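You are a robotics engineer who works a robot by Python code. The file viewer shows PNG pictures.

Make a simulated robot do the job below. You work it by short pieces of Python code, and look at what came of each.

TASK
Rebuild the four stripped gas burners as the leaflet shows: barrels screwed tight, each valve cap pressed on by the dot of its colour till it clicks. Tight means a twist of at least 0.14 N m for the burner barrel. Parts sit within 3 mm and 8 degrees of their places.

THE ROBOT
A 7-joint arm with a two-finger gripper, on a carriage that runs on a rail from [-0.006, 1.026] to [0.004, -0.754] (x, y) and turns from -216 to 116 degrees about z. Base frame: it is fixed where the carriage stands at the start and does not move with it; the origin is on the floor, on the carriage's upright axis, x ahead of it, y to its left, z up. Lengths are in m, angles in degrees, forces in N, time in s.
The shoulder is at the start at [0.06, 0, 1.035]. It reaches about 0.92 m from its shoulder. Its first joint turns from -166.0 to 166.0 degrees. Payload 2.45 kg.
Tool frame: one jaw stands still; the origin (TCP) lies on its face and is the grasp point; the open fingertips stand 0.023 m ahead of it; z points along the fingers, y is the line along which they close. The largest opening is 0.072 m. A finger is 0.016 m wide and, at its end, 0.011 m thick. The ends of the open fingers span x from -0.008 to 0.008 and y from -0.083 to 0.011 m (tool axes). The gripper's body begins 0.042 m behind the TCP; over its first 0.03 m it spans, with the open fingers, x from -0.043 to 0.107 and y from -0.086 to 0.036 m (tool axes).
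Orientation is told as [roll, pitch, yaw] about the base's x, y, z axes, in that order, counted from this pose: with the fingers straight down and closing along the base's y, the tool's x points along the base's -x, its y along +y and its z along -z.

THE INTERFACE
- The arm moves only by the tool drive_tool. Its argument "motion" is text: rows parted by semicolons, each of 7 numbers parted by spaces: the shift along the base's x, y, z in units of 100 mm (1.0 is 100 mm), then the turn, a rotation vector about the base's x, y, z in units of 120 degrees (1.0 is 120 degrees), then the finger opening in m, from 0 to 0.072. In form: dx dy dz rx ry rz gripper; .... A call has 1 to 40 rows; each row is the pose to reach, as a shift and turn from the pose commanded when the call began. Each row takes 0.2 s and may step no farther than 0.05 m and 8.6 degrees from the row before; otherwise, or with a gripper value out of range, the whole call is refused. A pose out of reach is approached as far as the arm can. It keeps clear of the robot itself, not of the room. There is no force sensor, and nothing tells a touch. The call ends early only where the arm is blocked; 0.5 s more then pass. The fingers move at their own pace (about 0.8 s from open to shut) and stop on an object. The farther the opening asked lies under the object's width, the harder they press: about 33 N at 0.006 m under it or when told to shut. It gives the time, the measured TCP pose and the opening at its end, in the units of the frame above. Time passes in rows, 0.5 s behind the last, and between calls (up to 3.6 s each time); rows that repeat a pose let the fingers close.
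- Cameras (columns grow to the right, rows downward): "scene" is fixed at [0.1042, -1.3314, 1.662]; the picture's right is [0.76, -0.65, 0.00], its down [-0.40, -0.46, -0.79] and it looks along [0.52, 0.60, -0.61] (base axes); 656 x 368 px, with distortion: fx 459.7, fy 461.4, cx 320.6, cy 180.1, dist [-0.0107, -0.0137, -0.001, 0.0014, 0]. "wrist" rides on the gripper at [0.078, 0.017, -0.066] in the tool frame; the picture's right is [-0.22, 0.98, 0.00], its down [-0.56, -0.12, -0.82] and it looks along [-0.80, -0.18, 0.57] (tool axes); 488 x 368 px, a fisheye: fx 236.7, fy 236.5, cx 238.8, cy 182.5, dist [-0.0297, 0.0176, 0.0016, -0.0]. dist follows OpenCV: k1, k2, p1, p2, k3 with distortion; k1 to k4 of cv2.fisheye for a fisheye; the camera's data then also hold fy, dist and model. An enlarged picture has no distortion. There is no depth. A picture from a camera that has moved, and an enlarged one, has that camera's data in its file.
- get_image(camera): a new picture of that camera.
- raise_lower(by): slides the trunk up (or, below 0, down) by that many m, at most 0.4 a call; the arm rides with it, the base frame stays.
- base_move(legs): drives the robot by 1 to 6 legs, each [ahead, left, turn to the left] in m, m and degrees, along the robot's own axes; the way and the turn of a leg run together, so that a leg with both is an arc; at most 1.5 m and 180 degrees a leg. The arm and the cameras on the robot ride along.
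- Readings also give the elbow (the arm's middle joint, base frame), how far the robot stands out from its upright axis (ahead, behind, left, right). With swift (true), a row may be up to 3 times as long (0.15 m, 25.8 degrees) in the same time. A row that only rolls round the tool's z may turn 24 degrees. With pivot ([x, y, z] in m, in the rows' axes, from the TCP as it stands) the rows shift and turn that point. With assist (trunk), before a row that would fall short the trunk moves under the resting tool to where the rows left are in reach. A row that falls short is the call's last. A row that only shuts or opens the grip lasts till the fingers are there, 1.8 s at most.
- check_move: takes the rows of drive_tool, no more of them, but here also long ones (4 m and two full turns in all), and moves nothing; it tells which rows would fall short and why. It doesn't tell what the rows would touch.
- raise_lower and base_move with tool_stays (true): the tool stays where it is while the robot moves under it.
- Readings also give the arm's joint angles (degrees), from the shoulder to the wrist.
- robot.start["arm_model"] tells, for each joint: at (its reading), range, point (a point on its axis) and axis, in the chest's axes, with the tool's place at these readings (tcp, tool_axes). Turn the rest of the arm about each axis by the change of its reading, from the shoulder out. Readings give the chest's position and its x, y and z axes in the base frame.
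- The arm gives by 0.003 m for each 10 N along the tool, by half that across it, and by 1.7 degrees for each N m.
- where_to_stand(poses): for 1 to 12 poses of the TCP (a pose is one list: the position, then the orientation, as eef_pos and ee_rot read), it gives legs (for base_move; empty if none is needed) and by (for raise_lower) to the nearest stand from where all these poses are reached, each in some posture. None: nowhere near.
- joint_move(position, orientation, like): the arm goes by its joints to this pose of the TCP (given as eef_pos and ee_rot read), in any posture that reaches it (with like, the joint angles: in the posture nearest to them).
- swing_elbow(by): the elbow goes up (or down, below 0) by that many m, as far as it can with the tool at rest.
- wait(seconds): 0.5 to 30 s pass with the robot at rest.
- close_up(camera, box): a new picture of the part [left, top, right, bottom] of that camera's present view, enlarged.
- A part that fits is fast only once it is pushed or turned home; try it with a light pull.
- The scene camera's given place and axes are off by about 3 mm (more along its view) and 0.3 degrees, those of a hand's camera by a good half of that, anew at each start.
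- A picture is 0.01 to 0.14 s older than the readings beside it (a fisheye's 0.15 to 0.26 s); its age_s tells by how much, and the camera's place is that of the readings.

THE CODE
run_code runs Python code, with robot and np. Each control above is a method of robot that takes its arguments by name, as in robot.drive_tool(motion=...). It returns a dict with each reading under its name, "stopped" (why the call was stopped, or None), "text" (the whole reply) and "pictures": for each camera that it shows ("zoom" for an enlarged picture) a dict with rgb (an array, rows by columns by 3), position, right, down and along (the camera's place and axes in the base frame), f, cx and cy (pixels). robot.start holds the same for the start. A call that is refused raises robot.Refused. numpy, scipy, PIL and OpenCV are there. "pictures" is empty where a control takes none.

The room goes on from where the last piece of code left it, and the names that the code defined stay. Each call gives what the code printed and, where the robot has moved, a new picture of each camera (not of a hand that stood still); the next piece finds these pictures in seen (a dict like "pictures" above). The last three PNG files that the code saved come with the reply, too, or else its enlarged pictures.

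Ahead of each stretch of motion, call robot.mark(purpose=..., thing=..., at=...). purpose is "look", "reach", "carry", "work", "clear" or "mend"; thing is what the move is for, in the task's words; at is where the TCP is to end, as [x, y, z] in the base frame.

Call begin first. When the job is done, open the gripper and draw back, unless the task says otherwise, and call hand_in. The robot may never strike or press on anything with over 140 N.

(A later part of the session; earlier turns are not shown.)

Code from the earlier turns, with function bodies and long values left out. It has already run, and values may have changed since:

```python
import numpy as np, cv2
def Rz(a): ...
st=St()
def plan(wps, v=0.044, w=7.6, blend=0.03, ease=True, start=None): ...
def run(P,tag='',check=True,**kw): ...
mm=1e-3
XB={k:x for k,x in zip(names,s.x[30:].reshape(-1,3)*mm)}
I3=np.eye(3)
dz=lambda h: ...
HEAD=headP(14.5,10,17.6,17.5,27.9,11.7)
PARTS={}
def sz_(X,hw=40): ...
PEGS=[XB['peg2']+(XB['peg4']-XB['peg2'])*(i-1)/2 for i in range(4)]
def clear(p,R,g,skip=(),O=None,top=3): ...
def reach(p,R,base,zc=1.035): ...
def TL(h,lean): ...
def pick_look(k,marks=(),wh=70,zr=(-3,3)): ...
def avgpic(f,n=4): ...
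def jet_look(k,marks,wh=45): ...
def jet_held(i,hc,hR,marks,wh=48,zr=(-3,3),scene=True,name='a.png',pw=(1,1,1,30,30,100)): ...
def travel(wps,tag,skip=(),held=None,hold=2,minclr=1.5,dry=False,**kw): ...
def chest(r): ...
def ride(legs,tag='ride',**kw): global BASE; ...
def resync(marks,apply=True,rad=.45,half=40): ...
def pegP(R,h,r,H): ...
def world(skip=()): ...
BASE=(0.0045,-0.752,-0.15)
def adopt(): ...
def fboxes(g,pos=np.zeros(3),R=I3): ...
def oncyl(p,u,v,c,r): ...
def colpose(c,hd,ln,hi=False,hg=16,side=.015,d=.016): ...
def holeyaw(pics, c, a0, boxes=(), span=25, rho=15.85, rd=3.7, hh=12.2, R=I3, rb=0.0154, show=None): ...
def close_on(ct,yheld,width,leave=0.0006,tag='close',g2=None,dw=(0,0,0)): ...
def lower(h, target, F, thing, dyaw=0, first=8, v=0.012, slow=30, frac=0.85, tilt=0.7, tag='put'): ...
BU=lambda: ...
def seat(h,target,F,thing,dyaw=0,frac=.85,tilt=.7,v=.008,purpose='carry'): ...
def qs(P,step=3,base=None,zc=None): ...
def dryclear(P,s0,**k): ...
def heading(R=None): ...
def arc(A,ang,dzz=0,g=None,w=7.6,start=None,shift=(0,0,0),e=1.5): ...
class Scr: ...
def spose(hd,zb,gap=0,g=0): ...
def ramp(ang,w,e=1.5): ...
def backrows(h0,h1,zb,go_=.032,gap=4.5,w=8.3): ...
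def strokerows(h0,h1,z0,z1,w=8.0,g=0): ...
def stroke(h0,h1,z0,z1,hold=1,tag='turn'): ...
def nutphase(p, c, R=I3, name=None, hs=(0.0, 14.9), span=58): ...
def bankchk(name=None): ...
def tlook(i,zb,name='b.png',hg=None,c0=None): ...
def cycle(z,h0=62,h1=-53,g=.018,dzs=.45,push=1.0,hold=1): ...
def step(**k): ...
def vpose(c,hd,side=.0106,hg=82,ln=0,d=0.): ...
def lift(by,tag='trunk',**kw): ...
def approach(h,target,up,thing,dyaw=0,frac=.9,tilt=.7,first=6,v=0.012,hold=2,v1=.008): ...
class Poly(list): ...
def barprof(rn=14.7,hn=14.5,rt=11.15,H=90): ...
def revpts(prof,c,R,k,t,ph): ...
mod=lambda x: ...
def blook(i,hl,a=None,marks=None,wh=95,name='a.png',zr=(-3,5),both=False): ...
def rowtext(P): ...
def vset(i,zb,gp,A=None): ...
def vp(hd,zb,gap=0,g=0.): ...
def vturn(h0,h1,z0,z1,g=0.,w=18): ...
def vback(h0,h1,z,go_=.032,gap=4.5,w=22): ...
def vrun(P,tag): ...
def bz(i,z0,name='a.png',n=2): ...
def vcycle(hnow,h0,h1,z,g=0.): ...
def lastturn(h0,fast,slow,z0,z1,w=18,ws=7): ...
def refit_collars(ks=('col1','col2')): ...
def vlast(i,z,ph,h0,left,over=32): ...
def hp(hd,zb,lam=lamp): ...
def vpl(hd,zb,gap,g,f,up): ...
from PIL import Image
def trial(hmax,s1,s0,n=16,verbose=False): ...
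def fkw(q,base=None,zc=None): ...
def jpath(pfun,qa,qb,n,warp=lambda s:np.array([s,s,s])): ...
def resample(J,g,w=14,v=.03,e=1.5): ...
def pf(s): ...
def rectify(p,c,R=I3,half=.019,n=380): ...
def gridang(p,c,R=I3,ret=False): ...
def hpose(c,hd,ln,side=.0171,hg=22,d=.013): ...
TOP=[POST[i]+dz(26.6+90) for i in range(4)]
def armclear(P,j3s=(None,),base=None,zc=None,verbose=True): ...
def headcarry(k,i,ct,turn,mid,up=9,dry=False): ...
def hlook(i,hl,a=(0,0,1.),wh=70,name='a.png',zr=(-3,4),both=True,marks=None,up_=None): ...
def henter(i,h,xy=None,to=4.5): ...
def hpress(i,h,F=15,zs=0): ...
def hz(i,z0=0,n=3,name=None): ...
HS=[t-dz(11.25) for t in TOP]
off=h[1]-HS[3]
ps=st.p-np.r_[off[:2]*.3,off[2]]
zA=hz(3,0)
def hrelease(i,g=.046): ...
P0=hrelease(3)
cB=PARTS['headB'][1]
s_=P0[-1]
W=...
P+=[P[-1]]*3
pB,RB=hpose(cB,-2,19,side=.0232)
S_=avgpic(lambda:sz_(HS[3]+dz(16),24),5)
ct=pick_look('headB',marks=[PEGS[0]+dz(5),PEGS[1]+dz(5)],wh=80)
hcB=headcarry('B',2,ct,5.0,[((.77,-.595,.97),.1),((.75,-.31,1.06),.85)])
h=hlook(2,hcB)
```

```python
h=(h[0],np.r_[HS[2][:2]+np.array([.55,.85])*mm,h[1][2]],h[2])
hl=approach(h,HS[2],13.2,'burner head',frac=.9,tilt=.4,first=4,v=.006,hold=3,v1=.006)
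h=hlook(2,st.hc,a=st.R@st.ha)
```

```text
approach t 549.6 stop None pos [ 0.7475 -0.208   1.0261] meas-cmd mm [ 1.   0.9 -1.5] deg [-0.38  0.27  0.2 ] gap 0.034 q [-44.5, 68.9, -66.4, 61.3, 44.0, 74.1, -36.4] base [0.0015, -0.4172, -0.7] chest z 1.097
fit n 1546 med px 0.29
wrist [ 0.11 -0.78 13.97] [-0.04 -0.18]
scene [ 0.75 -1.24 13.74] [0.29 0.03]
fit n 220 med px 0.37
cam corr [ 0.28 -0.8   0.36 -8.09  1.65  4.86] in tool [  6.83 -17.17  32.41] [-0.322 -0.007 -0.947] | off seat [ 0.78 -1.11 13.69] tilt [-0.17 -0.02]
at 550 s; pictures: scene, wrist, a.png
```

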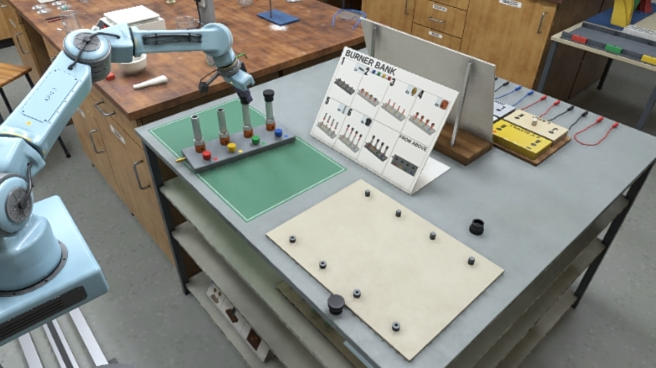

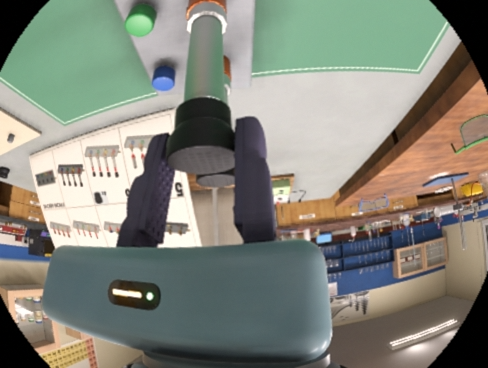

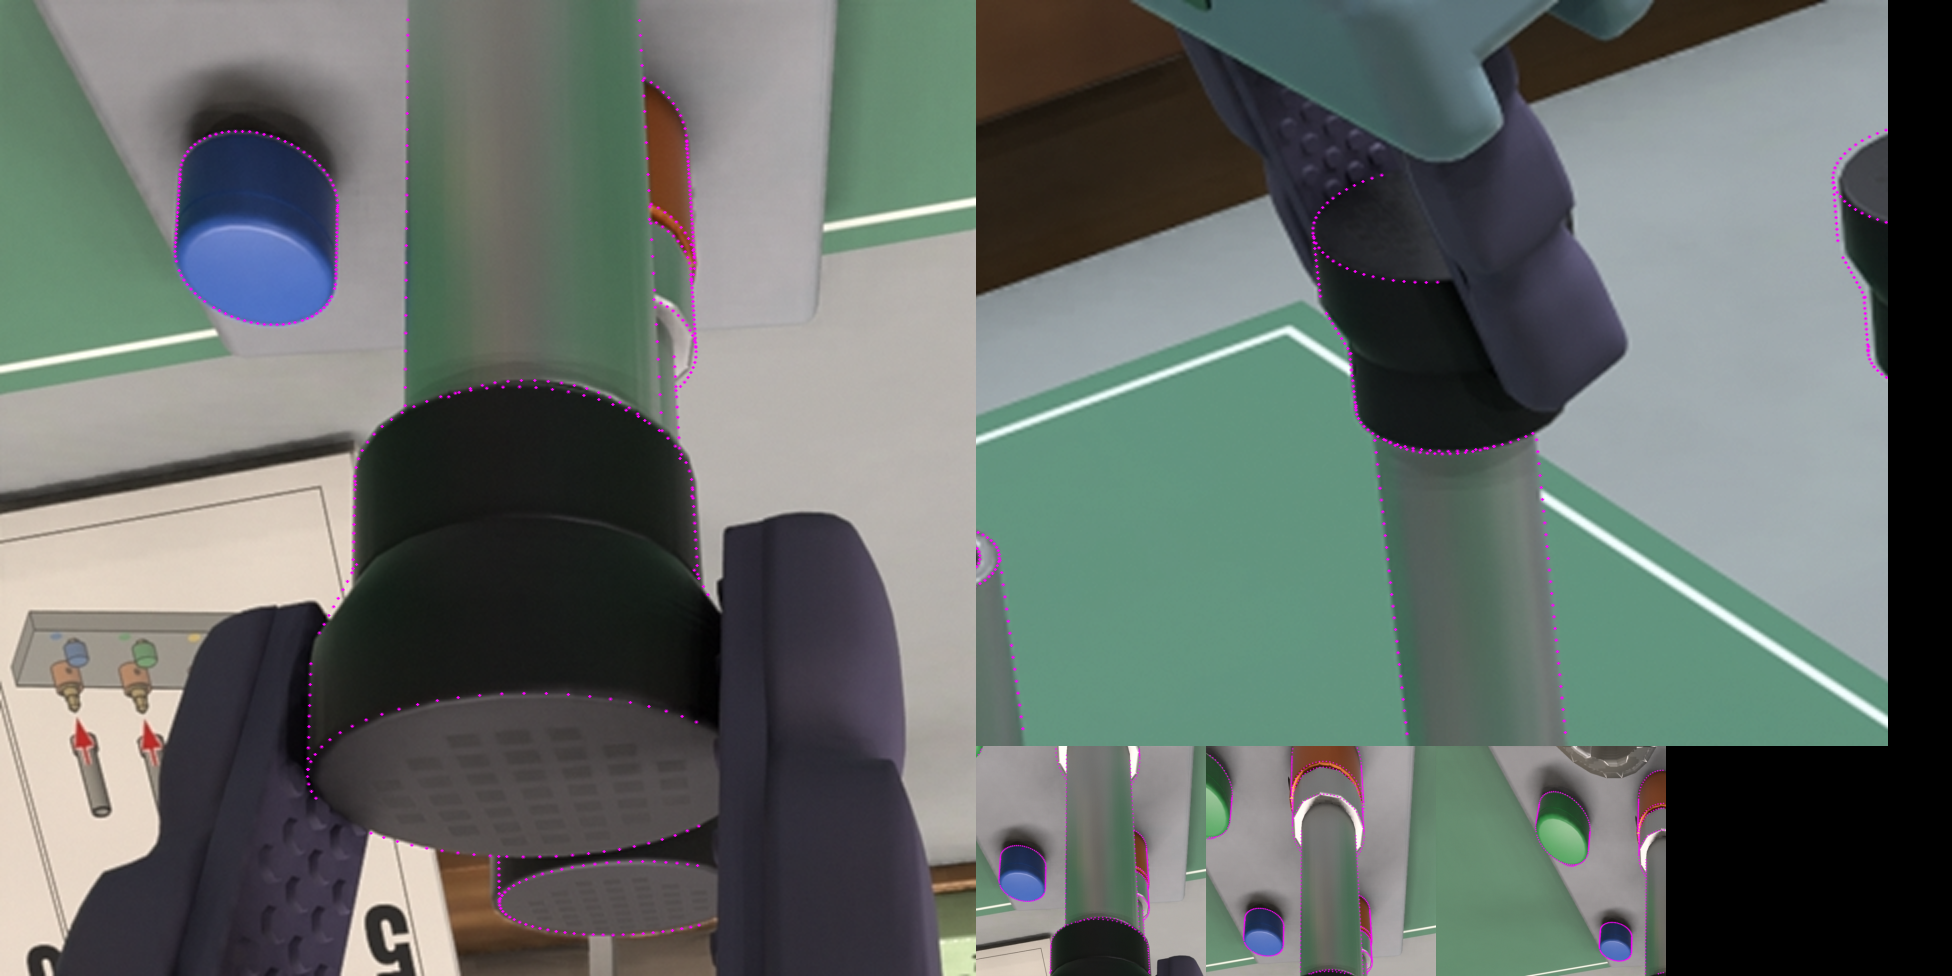

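```python
def hnudge(i,h,xy,down=1.):
    adopt();o_=np.r_[np.array(xy)*mm,down*mm];p=st.p-o_
    robot.mark(purpose='carry',thing='burner head',at=(p-dz((h[1]-HS[i])[2]*1000-down)).tolist());run([(p,st.R,0)]*3,'centre')
hnudge(2,h,(.5,-.85),1.2)
h=hlook(2,st.hc,a=st.R@st.ha)
```

```text
centre t 550.3 stop None pos [ 0.7463 -0.2073  1.0254] meas-cmd mm [ 0.   1.5 -1.4] deg [-0.38  0.27  0.2 ] gap 0.034 q [-44.7, 68.9, -66.4, 61.5, 44.1, 73.9, -36.4] base [0.0015, -0.4172, -0.7] chest z 1.097
fit n 1525 med px 0.28
wrist [-0.67 -0.03 13.02] [-0.1  -0.19]
scene [-0.08 -0.69 12.73] [0.02 0.22]
fit n 222 med px 0.35
cam corr [-0.39 -0.07  0.2  -8.62  1.09  5.  ] in tool [  6.75 -17.2   32.53] [-0.321 -0.01  -0.947] | off seat [ 0.04 -0.38 12.68] tilt [-0.29 -0.15]
at 550 s; pictures: scene, wrist, a.png
```

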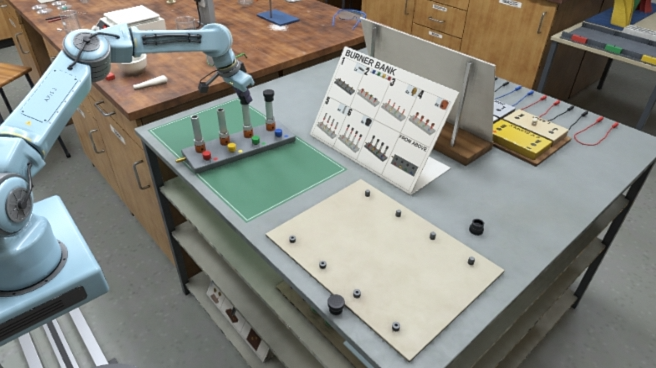

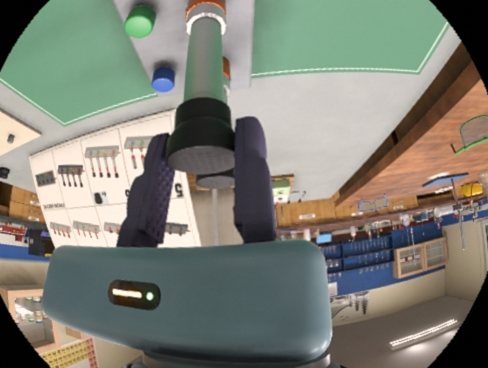

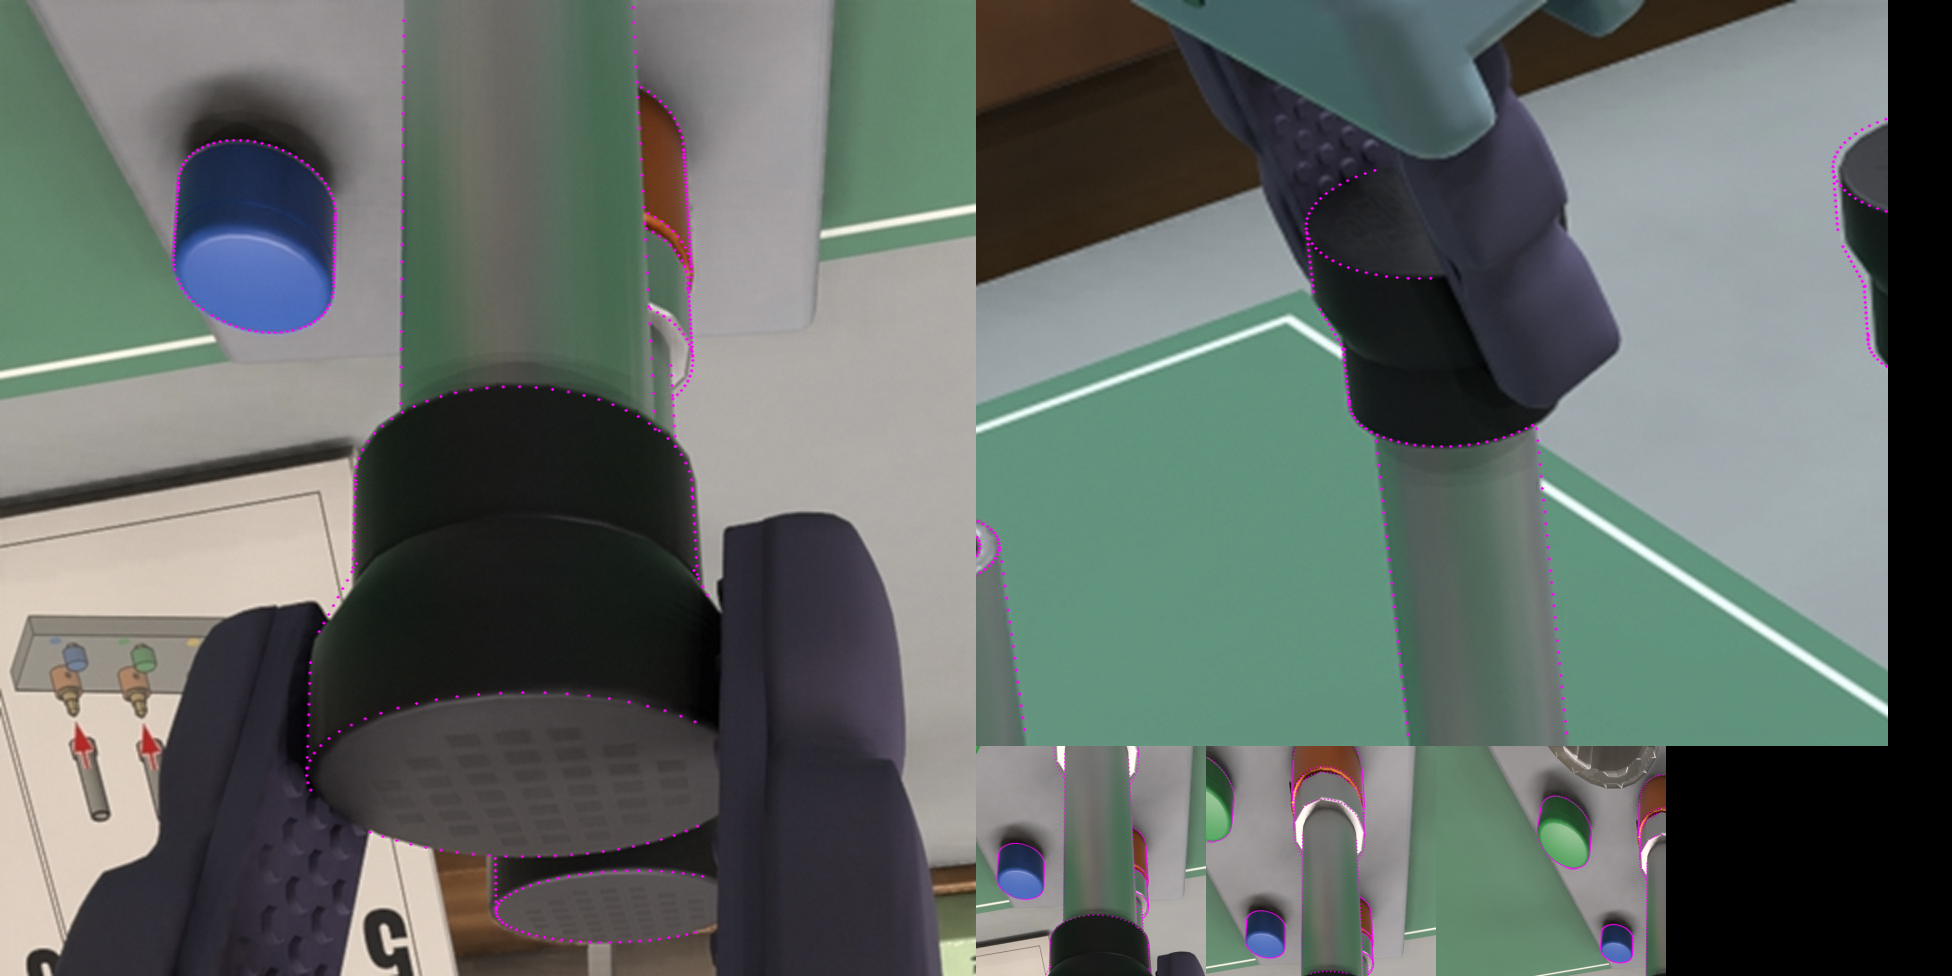

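```python
def hfinish(i,h,xy=(0,0),F=8):
    hl=henter(i,h,xy=xy,to=5.5);h=hlook(i,st.hc,a=st.R@st.ha,zr=(-3,7),both=False);z_=(h[1]-HS[i])[2]*1000
    if z_>8.5: print('NOT ENTERED');return h,False
    hpress(i,h,F);z_=hz(i,0,name='b.png');return h,abs(z_)<.7
h,ok=hfinish(2,h);print(ok)
```

```text
enter t 551.4 stop None pos [ 0.7467 -0.2085  1.0188] meas-cmd mm [ 0.8  0.4 -1. ] deg [-0.38  0.27  0.2 ] gap 0.034 q [-44.6, 69.3, -66.0, 61.8, 44.7, 73.1, -36.3] base [0.0015, -0.4172, -0.7] chest z 1.097
fit n 1478 med px 0.3
fit n 221 med px 0.37
cam corr [ 0.3  -0.16  0.3  -8.46  1.76  4.57] in tool [  6.74 -17.21  32.53] [-0.32  -0.01  -0.947] | off seat [ 0.29 -0.57  5.73] tilt [-0.31 -0.21]
press t 552.7 stop None pos [ 0.7471 -0.2066  1.0121] meas-cmd mm [0.7 2.1 0. ] deg [-0.17 -0.02  0.17] gap 0.034 q [-44.7, 69.6, -65.6, 62.2, 45.5, 72.0, -36.2] base [0.0015, -0.4172, -0.7] chest z 1.0971
head 3 xy [ 0.41 -0.24] z 0.04 tilt [0.2 0.1]
True
at 553 s; pictures: scene, wrist, a.png, b.png
```

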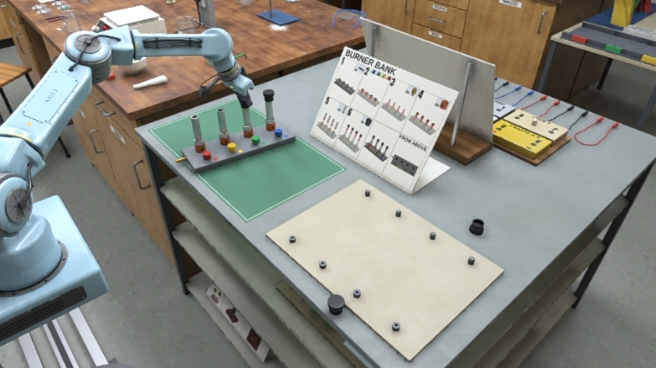

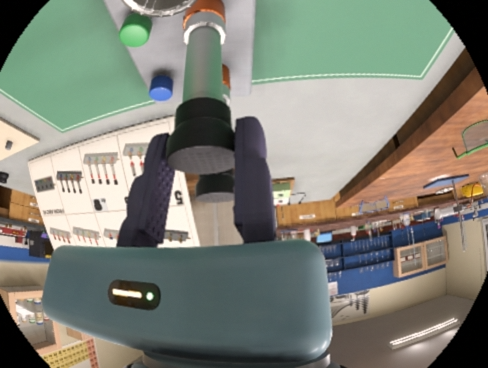

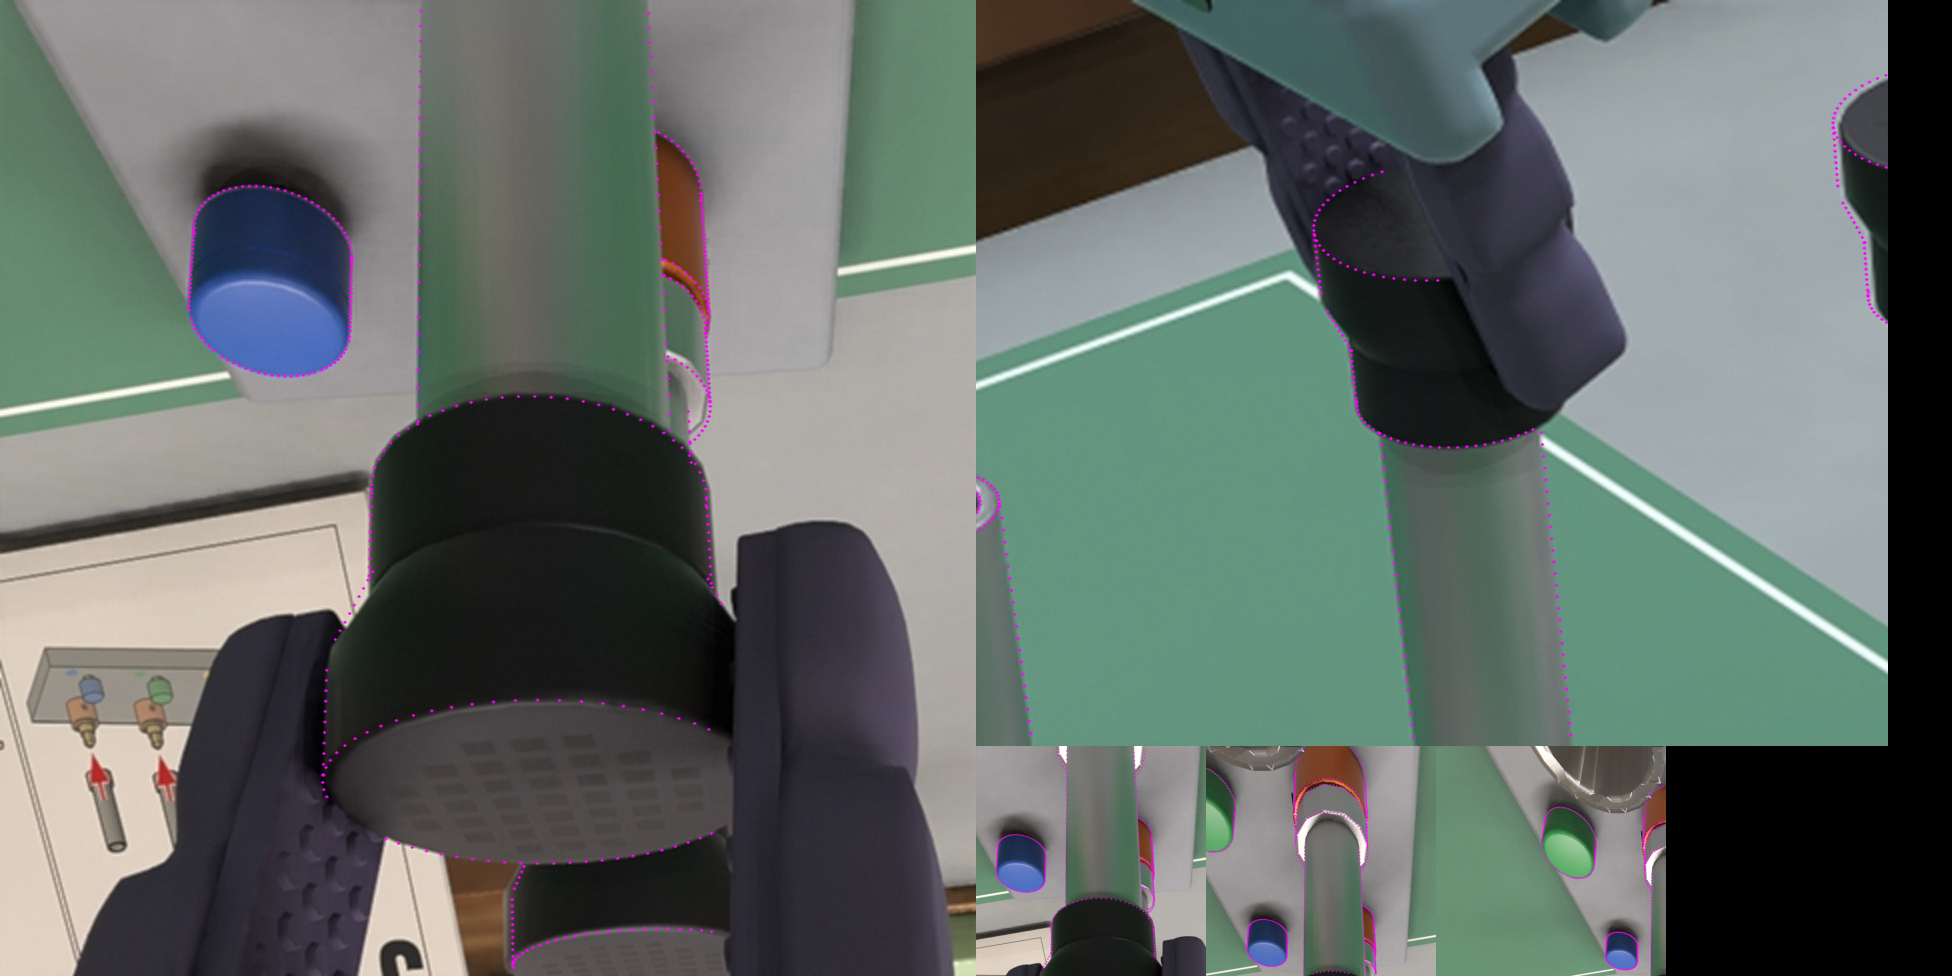

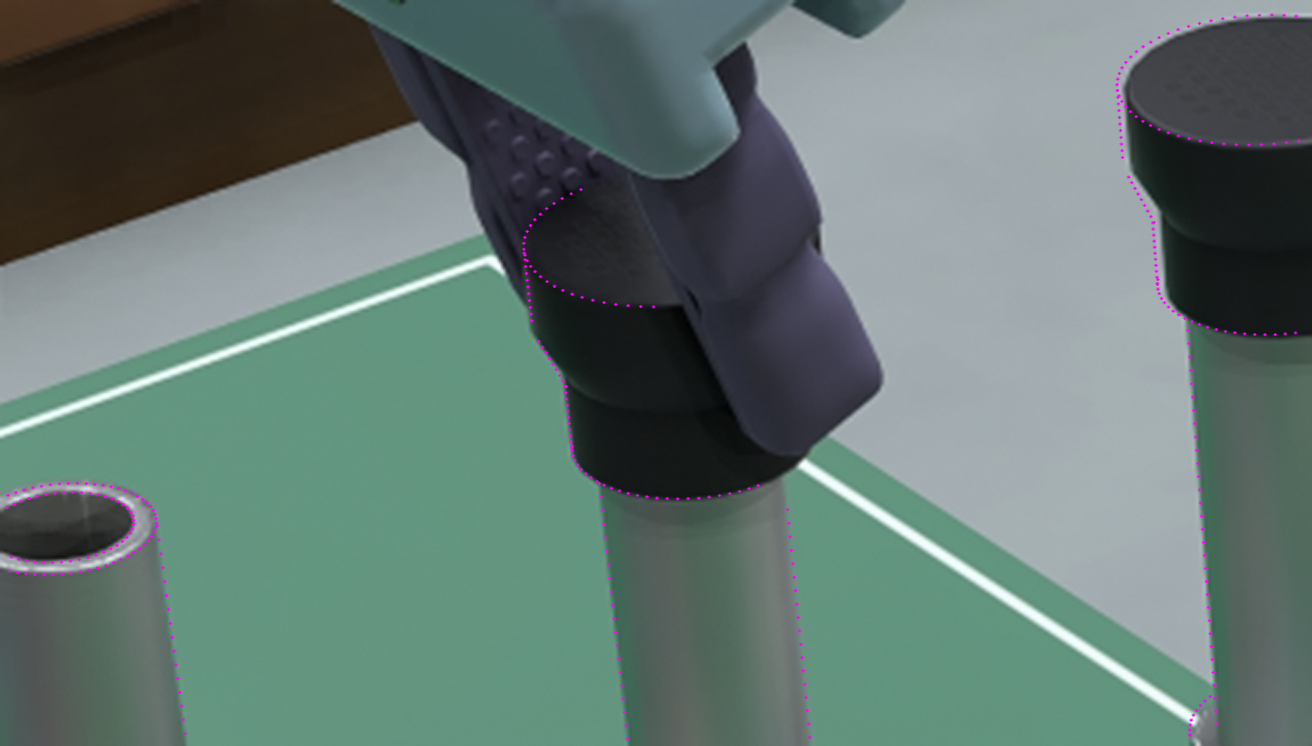

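```python
P0=hrelease(2)
PARTS['headC']=(HEAD,PARTS['headC'][1]+np.array([-.0005,0,0]),I3)
cC=PARTS['headC'][1];pC,RC=hpose(cC,-22,18,side=.0232,hg=22.5);print(reach(pC,RC,BASE,1.097),clear(pC,RC,.049,top=5))
s_=P0[-1];W=[(s_[0]-s_[1][:,2]*.03+dz(12),s_[1],.048,.02),(np.array([.70,-.36,1.05]),TL(0,19),.049),(pC-RC[:,2]*.065,RC,.049),(pC,RC,.049,.02)]
P=plan(W,start=s_,blend=.04);P+=[P[-1]]*3
c=dryclear(P,s_);print(len(P),c);print([clear(*x,top=1)[0] for x in P[:6]]);t_=robot.check_move(motion=rowtext(P0+P))['text'];print(t_);qs(P,4);armclear(P)
assert c[0][0]>3 and 'every row' in t_
run(P0,'let go')
robot.mark(purpose='reach',thing='burner head',at=pC.tolist())
run(P,'to headC')
hz(2,0);S_=avgpic(lambda:sz_(HS[2]+dz(16),24),5);gridang(S_,HS[2]+dz(27.9));Image.fromarray(S_['rgb']).save('b.png')
print([XB['sock%d'%(i+1)].round(3) for i in range(4)])
ct=pick_look('headC',marks=[XB['sock3'],XB['sock4']],wh=80)
```

```text
0.5984 [(5.5, 'F:headC'), (6.2, 'F:board'), (10.7, 'F:table'), (35.6, 'F:sock3'), (44.5, 'B:headC')]
25 [(3.3, 'F:head3', 0), (5.5, 'F:headC', 20), (6.2, 'F:board', 21), (10.1, 'F:bar3', 0), (10.7, 'F:table', 21), (35.6, 'F:sock3', 21)]
[(3.3, 'F:head3'), (7.6, 'F:head3'), (20.8, 'F:head3'), (29.6, 'F:head3'), (64.3, 'F:head3'), (105.9, 'F:head3')]
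every row is in reach
0 [ 0.744 -0.205  1.021] [-45.  69. -66.  63.  45.  72. -36.] 0.0 0.6645 0.0463
4 [ 0.711 -0.311  1.052] [-44.  60. -66.  80.  46.  68. -49.] 0.0 0.6124 0.0487
8 [ 0.657 -0.476  1.026] [-34.  56. -66.  96.  55.  63. -68.] 0.0 0.5481 0.049
12 [ 0.598 -0.637  0.994] [-17.  59. -66. 101.  62.  65. -86.] 0.0 0.5251 0.049
16 [ 0.538 -0.799  0.961] [  3.  66. -66.  94.  65.  71. -96.] 0.0 0.5554 0.049
20 [ 0.533 -0.866  0.893] [ 11.  76. -66.  84.  71.  73. -97.] 0.0 0.5962 0.049
24 [ 0.534 -0.867  0.887] [ 12.  77. -66.  83.  72.  73. -96.] 0.0 0.5984 0.049
j3 None axis-to-thing 116 ('headC', 21, array([ 0.445, -0.541,  1.171])) ikerr 0.0
let go t 553.7 stop None pos [ 0.7456 -0.2019  1.0135] meas-cmd mm [-0.2  2.9 -1.4] deg [-0.08 -0.01  0.2 ] gap 0.0461 q [-45.0, 69.6, -65.7, 62.0, 45.2, 72.2, -35.7] base [0.0016, -0.4172, -0.7] chest z 1.097
to headC t 558.8 stop None pos [ 0.5326 -0.8622  0.8835] meas-cmd mm [-1.9  4.7 -3. ] deg [0.16 0.15 0.33] gap 0.0489 q [15.3, 70.8, -53.7, 84.2, 67.1, 61.4, -93.0] base [0.0016, -0.4172, -0.7] chest z 1.0994
head 3 xy [ 0.51 -0.33] z -0.31 tilt [0.2 0. ]
grid 82.0 period 3.7 peak/median 70 off bank 0.1
[array([ 0.58 , -0.676,  0.871]), array([ 0.582, -0.786,  0.871]), array([ 0.584, -0.896,  0.871]), array([ 0.587, -1.006,  0.871])]
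fit n 449 med px 0.31
cam corr [-2.34  1.93 -2.83 -2.7  -2.35  8.09] base in tool [  3.99 -24.81  32.79]
at 559 s; pictures: scene, wrist, b.png, a.png
```

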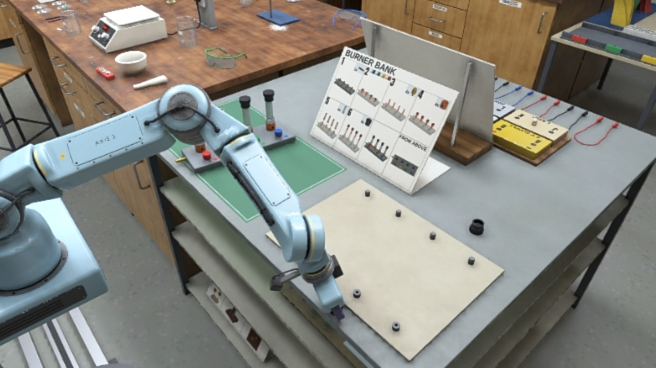

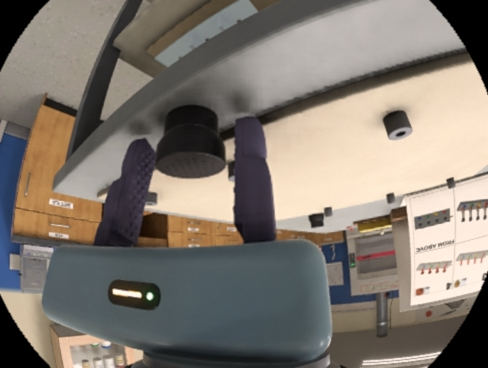

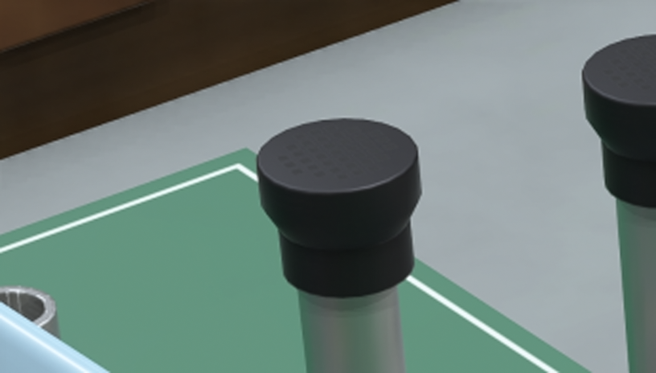

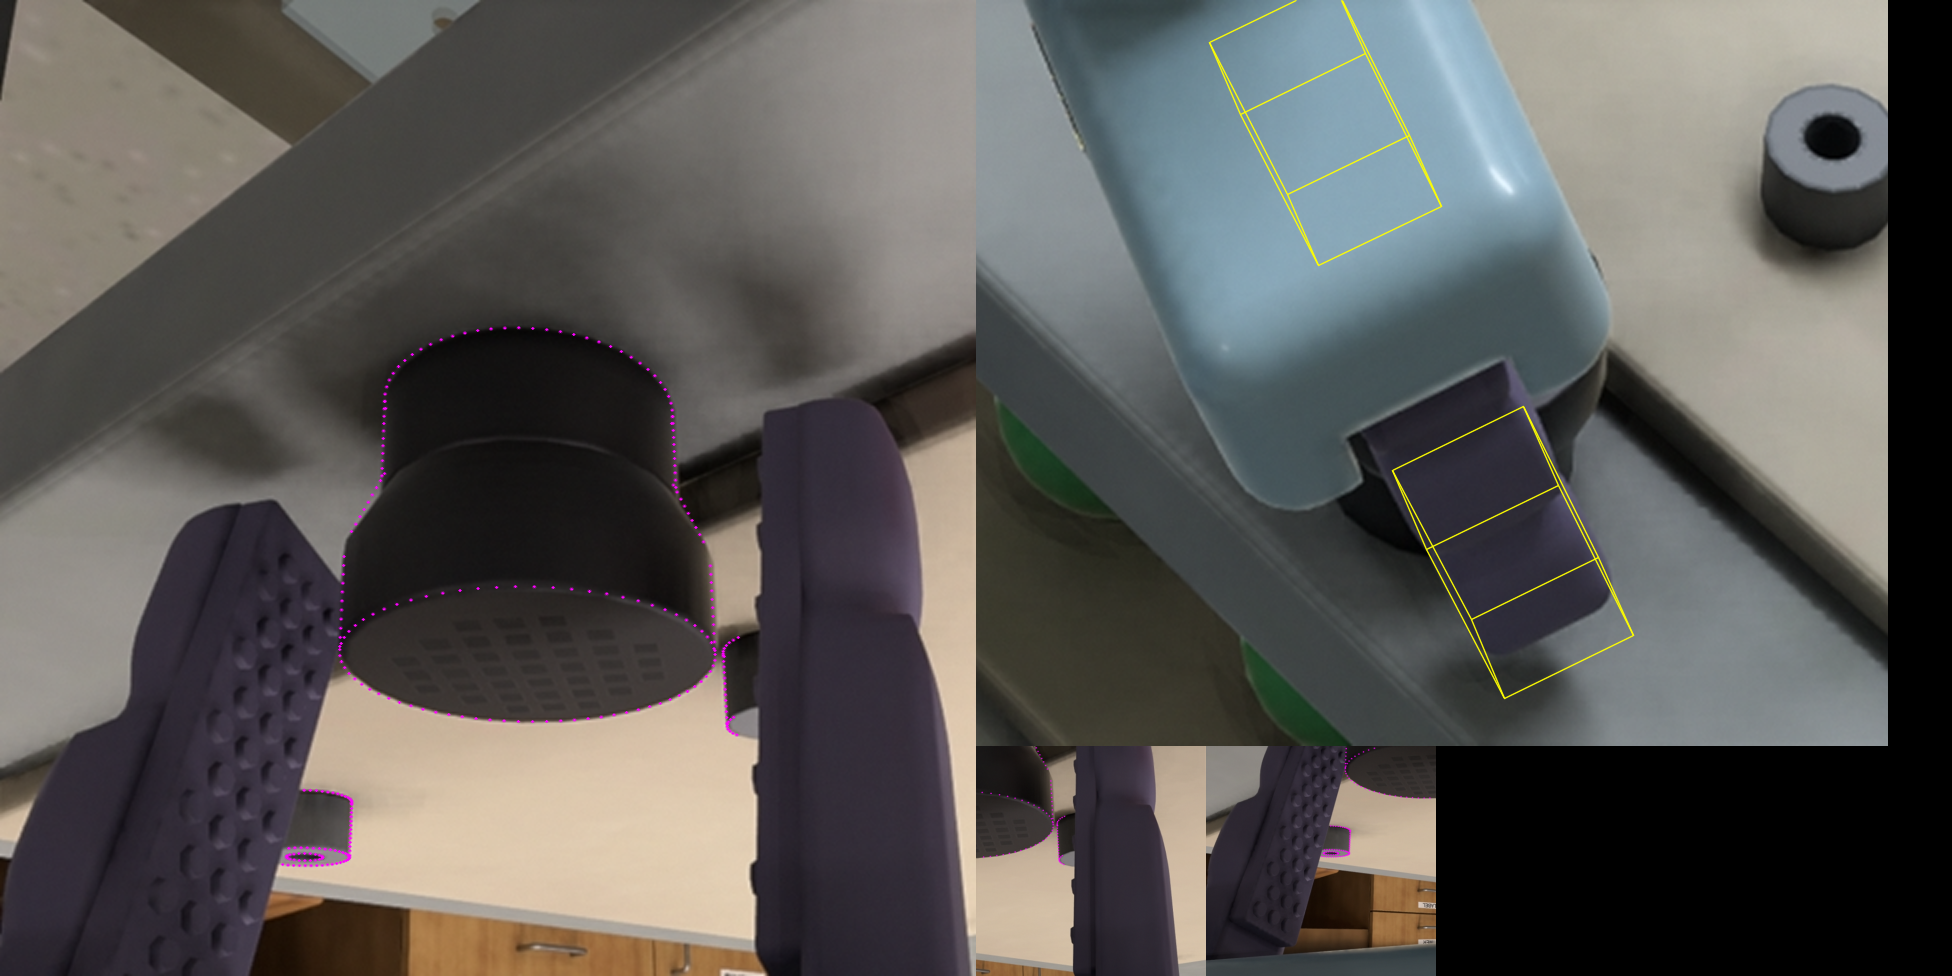

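```python
def headcarry(k,i,ct,turn,mid,up=8,dw=(0,0,0)):
    RG=st.R.copy();robot.mark(purpose='reach',thing='burner head',at=st.p.tolist())
    hc_=close_on(ct,-.0171,.0352,g2=0,dw=dw);assert .032<st.last['finger_gap']<.036
    PARTS.pop('head'+k);hR_=RG.T@I3;R1=Rz(turn)@RG;p1=TOP[i]+dz(up)-R1@hc_
    W=[(st.p+dz(10),None,0,.007)]+[(np.array(m[0]),Rz(turn*m[1])@RG,0) for m in mid]+[(p1+dz(12),R1,0),(p1,R1,0,.012)]
    robot.mark(purpose='carry',thing='burner head',at=p1.tolist())
    travel(W,'carry',held=(HEAD,hc_,hR_,.034),hold=3,blend=.04,minclr=-1);assert .032<st.last['finger_gap']<.036
    return hc_
hcC=headcarry('C',1,ct,26.0,[((.535,-.84,.965),.08),((.655,-.31,1.06),.88)],dw=st.R@np.array([-.0026,0,-.0006]))
h=hlook(1,hcC)
```

```text
close t 560.1 stop None pos [ 0.5326 -0.871   0.8858] meas-cmd mm [-1.3  3.4 -2.1] deg [0.04 0.09 0.1 ] gap 0.0343 q [16.1, 71.1, -53.8, 82.9, 66.4, 61.9, -92.3] base [0.0015, -0.4172, -0.7] chest z 1.0994
24 rows; clear [(3.7, 'H:table', 0), (4.6, 'H:board', 0), (8.6, 'H:bar2', 20), (8.8, 'F:board', 0), (13.1, 'F:table', 0), (18.5, 'F:bar2', 20)]
carry t 565.0 stop None pos [ 0.6662 -0.196   1.0332] meas-cmd mm [-0.3  1.4 -1.3] deg [-0.09 -0.11 -0.13] gap 0.0343 q [-56.7, 61.9, -67.4, 83.0, 47.3, 66.9, -42.2] base [0.0015, -0.4172, -0.7] chest z 1.0989
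fit n 1736 med px 0.34
wrist [-1.27  0.49 19.71] [-0.88 -0.37]
scene [-0.32 -0.47 18.83] [-0.24  0.11]
fit n 209 med px 0.36
cam corr [-1.33  0.11 -0.48 -0.99 -4.23 -0.09] in tool [  5.86 -16.98  34.33] [-0.313 -0.003 -0.95 ] | off seat [-0.05  0.22 18.57] tilt [-0.  -0.1]
at 565 s; pictures: scene, wrist, a.png
```

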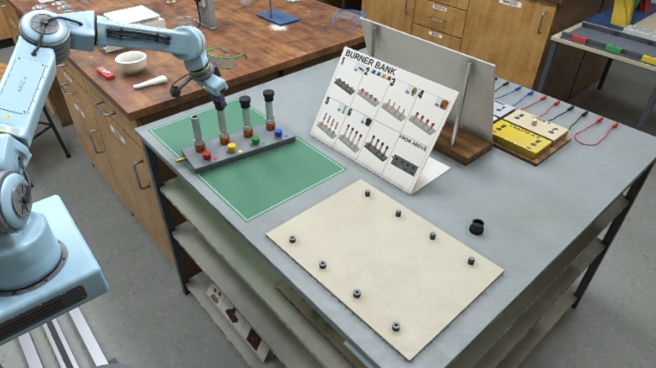

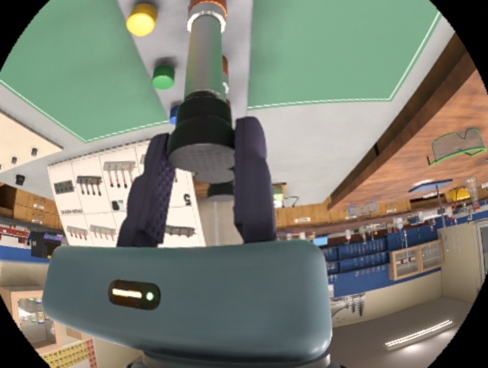

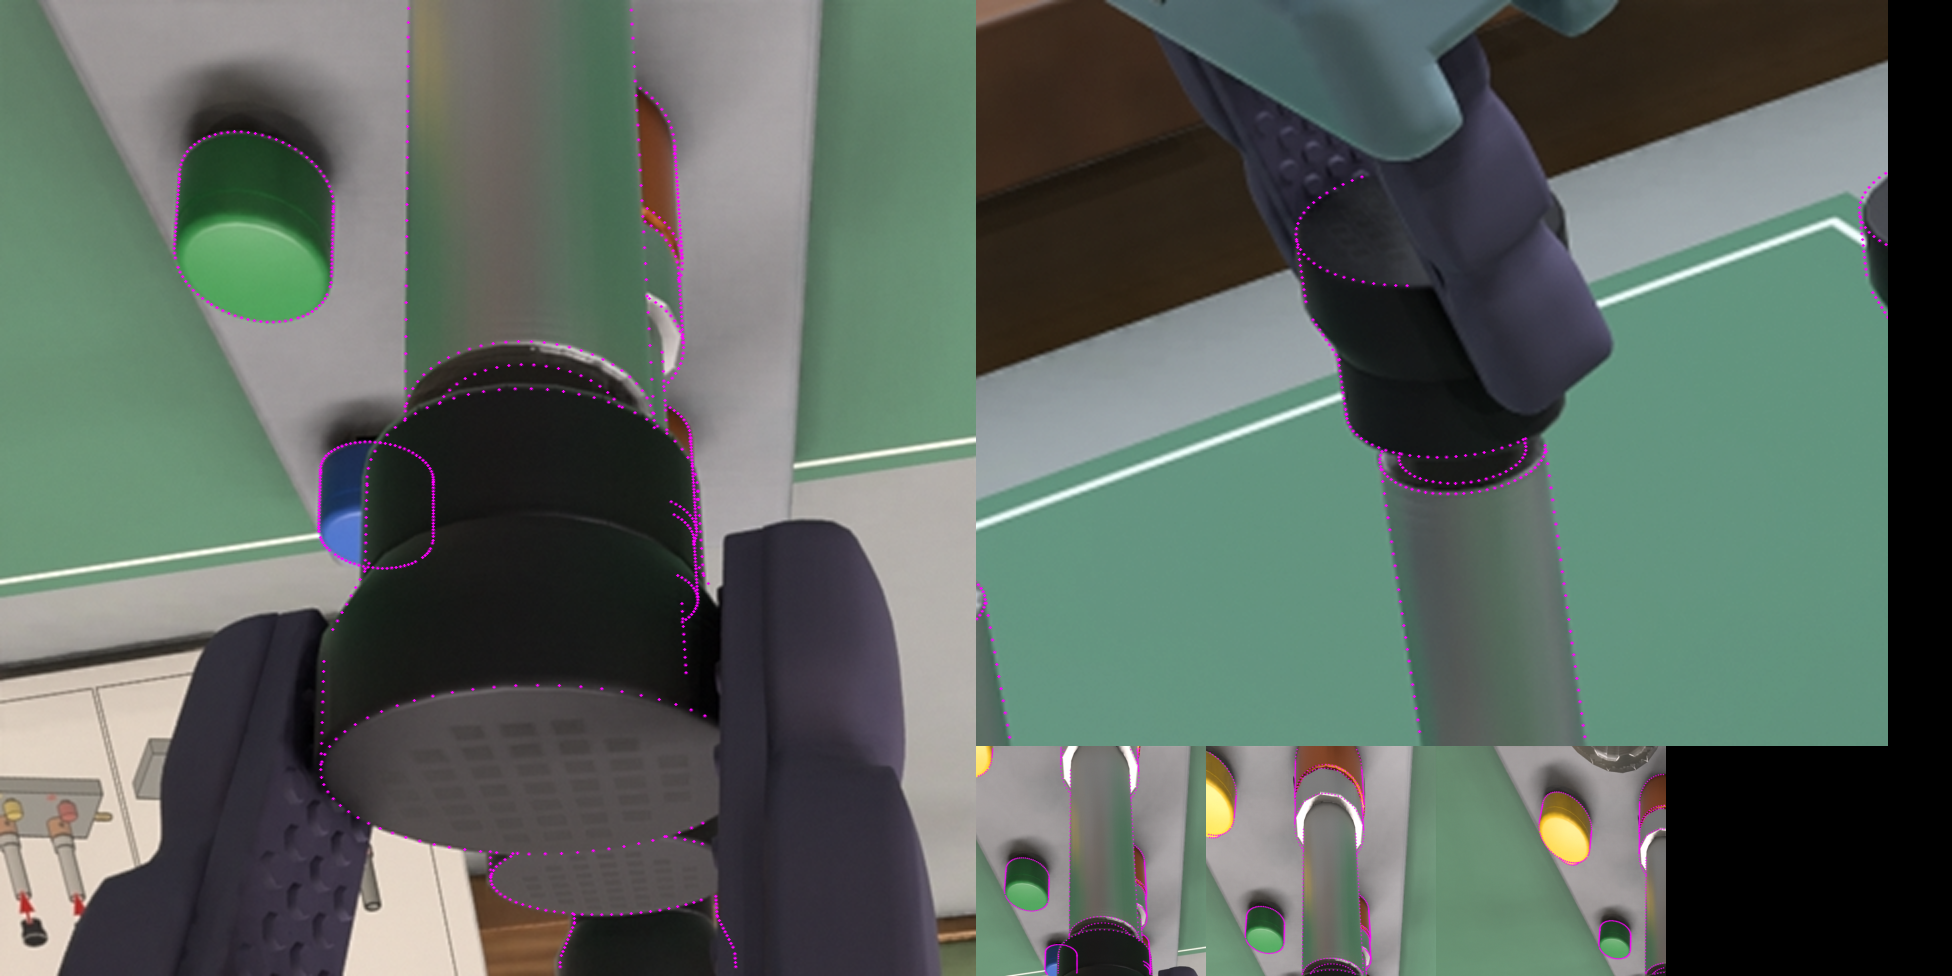

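```python
h=(h[0],np.r_[HS[1][:2]+np.array([-.3,.3])*mm,HS[1][2]+.0189],h[2])
hl=approach(h,HS[1],13.0,'burner head',frac=.9,tilt=0,first=3,v=.006,hold=3,v1=.006)
h=hlook(1,st.hc,a=st.R@st.ha)
```

```text
approach t 566.1 stop None pos [ 0.6677 -0.195   1.0263] meas-cmd mm [ 2.2  2.6 -1.8] deg [-0.09 -0.11 -0.13] gap 0.0343 q [-56.5, 62.4, -67.0, 83.1, 47.9, 66.2, -42.3] base [0.0015, -0.4172, -0.7] chest z 1.099
fit n 1535 med px 0.3
wrist [ 0.25 -0.27 13.03] [-0.01 -0.72]
scene [ 0.7  -0.7  12.46] [ 0.11 -0.25]
fit n 216 med px 0.43
cam corr [ 0.75 -0.41  0.17 -0.97 -2.76 -0.25] in tool [  5.92 -16.94  34.25] [-0.302 -0.022 -0.953] | off seat [ 0.77 -0.45 12.74] tilt [-0.47 -1.25]
at 566 s; pictures: scene, wrist, a.png
```

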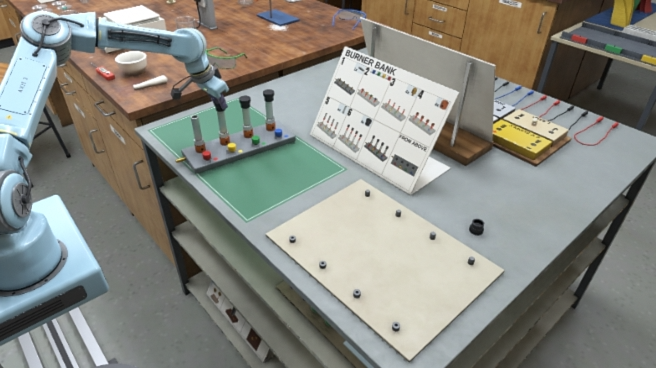

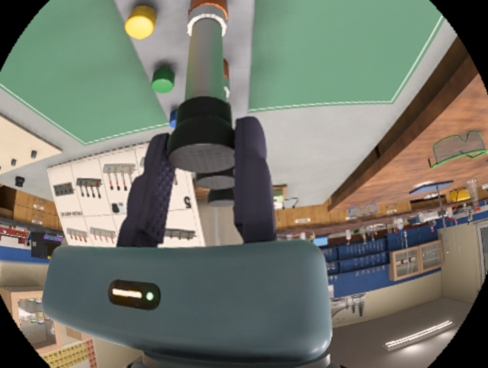

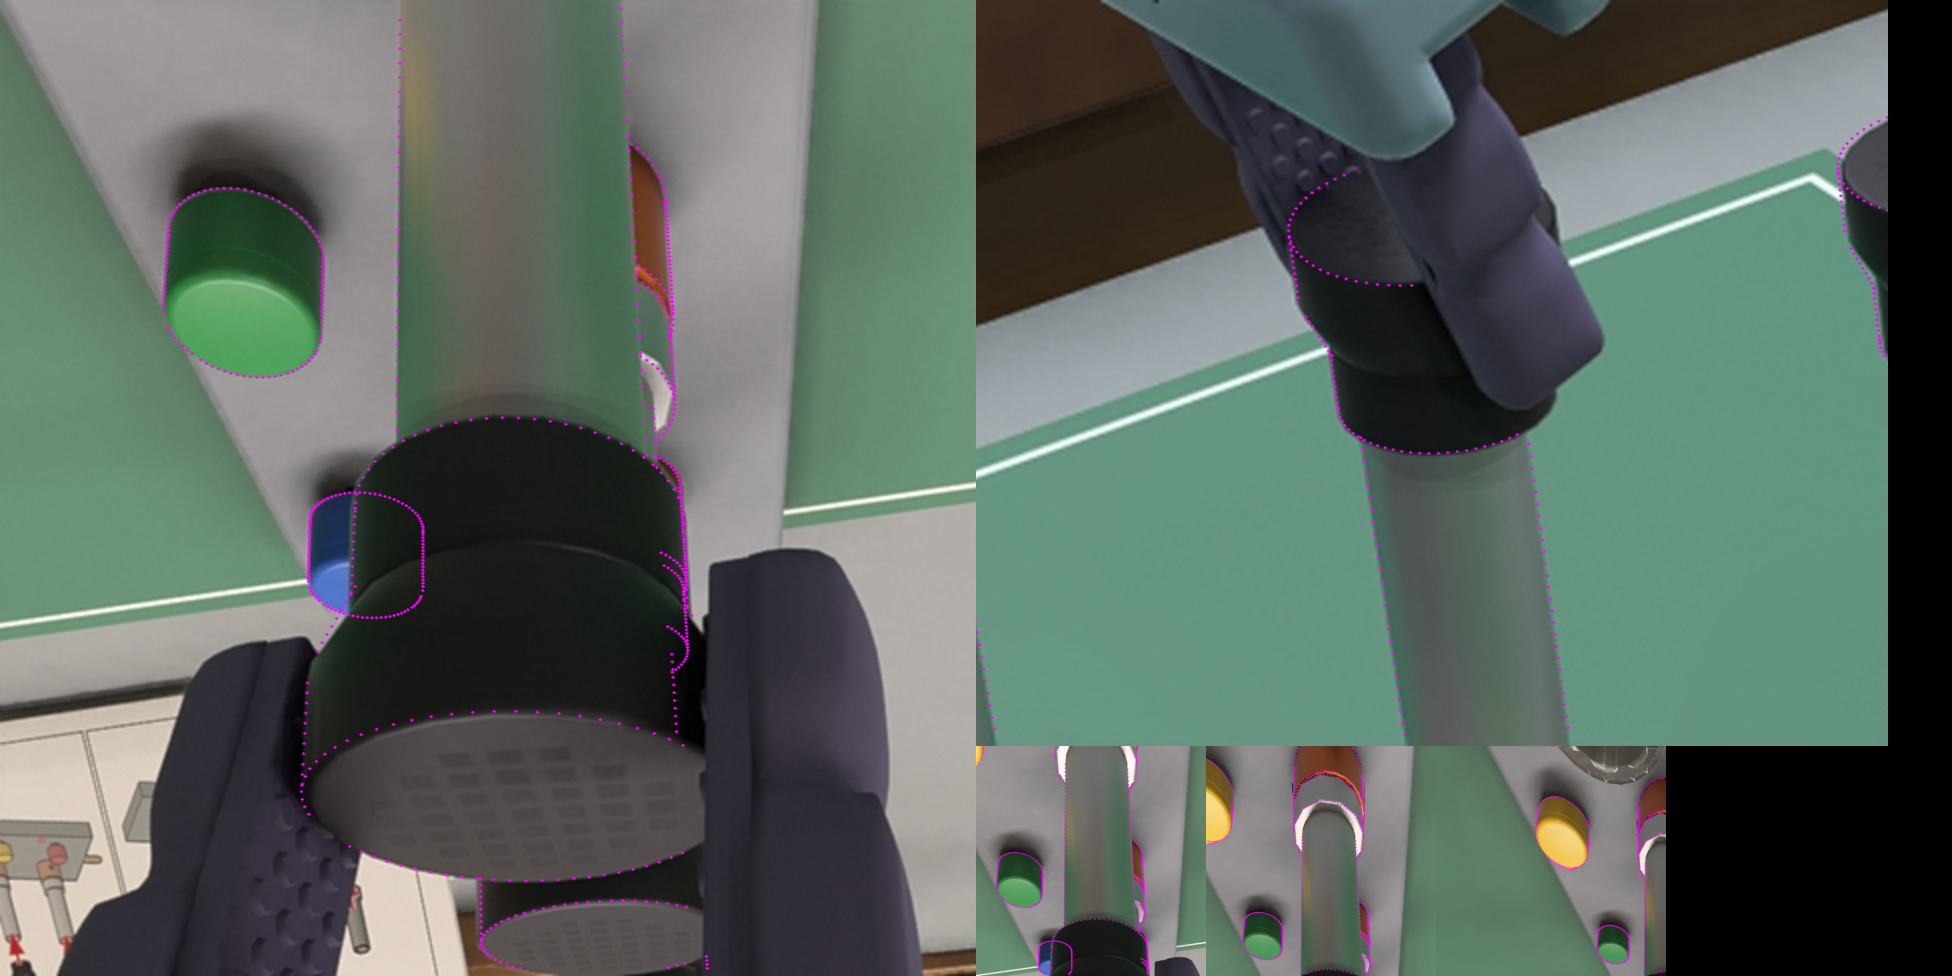

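```python
st.ha=st.R.T@np.array([0,0,1.])
h,ok=hfinish(1,h,xy=(.8,-.45));print(ok)
```

```text
enter t 567.4 stop None pos [ 0.6666 -0.1949  1.0197] meas-cmd mm [ 1.2  2.6 -1.4] deg [-0.09 -0.11 -0.13] gap 0.0343 q [-56.6, 62.8, -66.5, 83.6, 48.7, 65.4, -42.4] base [0.0015, -0.4172, -0.7] chest z 1.099
fit n 1519 med px 0.33
fit n 212 med px 0.39
cam corr [-0.32  0.48  0.26 -1.49 -3.52 -0.59] in tool [  5.95 -16.86  34.2 ] [-0.299 -0.023 -0.954] | off seat [-0.35  0.49  5.9 ] tilt [-0.71 -1.25]
press t 568.7 stop None pos [ 0.6645 -0.1952  1.013 ] meas-cmd mm [-1.1  2.1 -0.1] deg [-0.09 -0.11 -0.13] gap 0.0343 q [-56.5, 63.2, -66.1, 83.8, 49.3, 64.6, -42.4] base [0.0015, -0.4172, -0.7] chest z 1.099
head 2 xy [-0.21  0.1 ] z -0.23 tilt [-0.1  0.1]
True
at 569 s; pictures: scene, wrist, a.png, b.png
```

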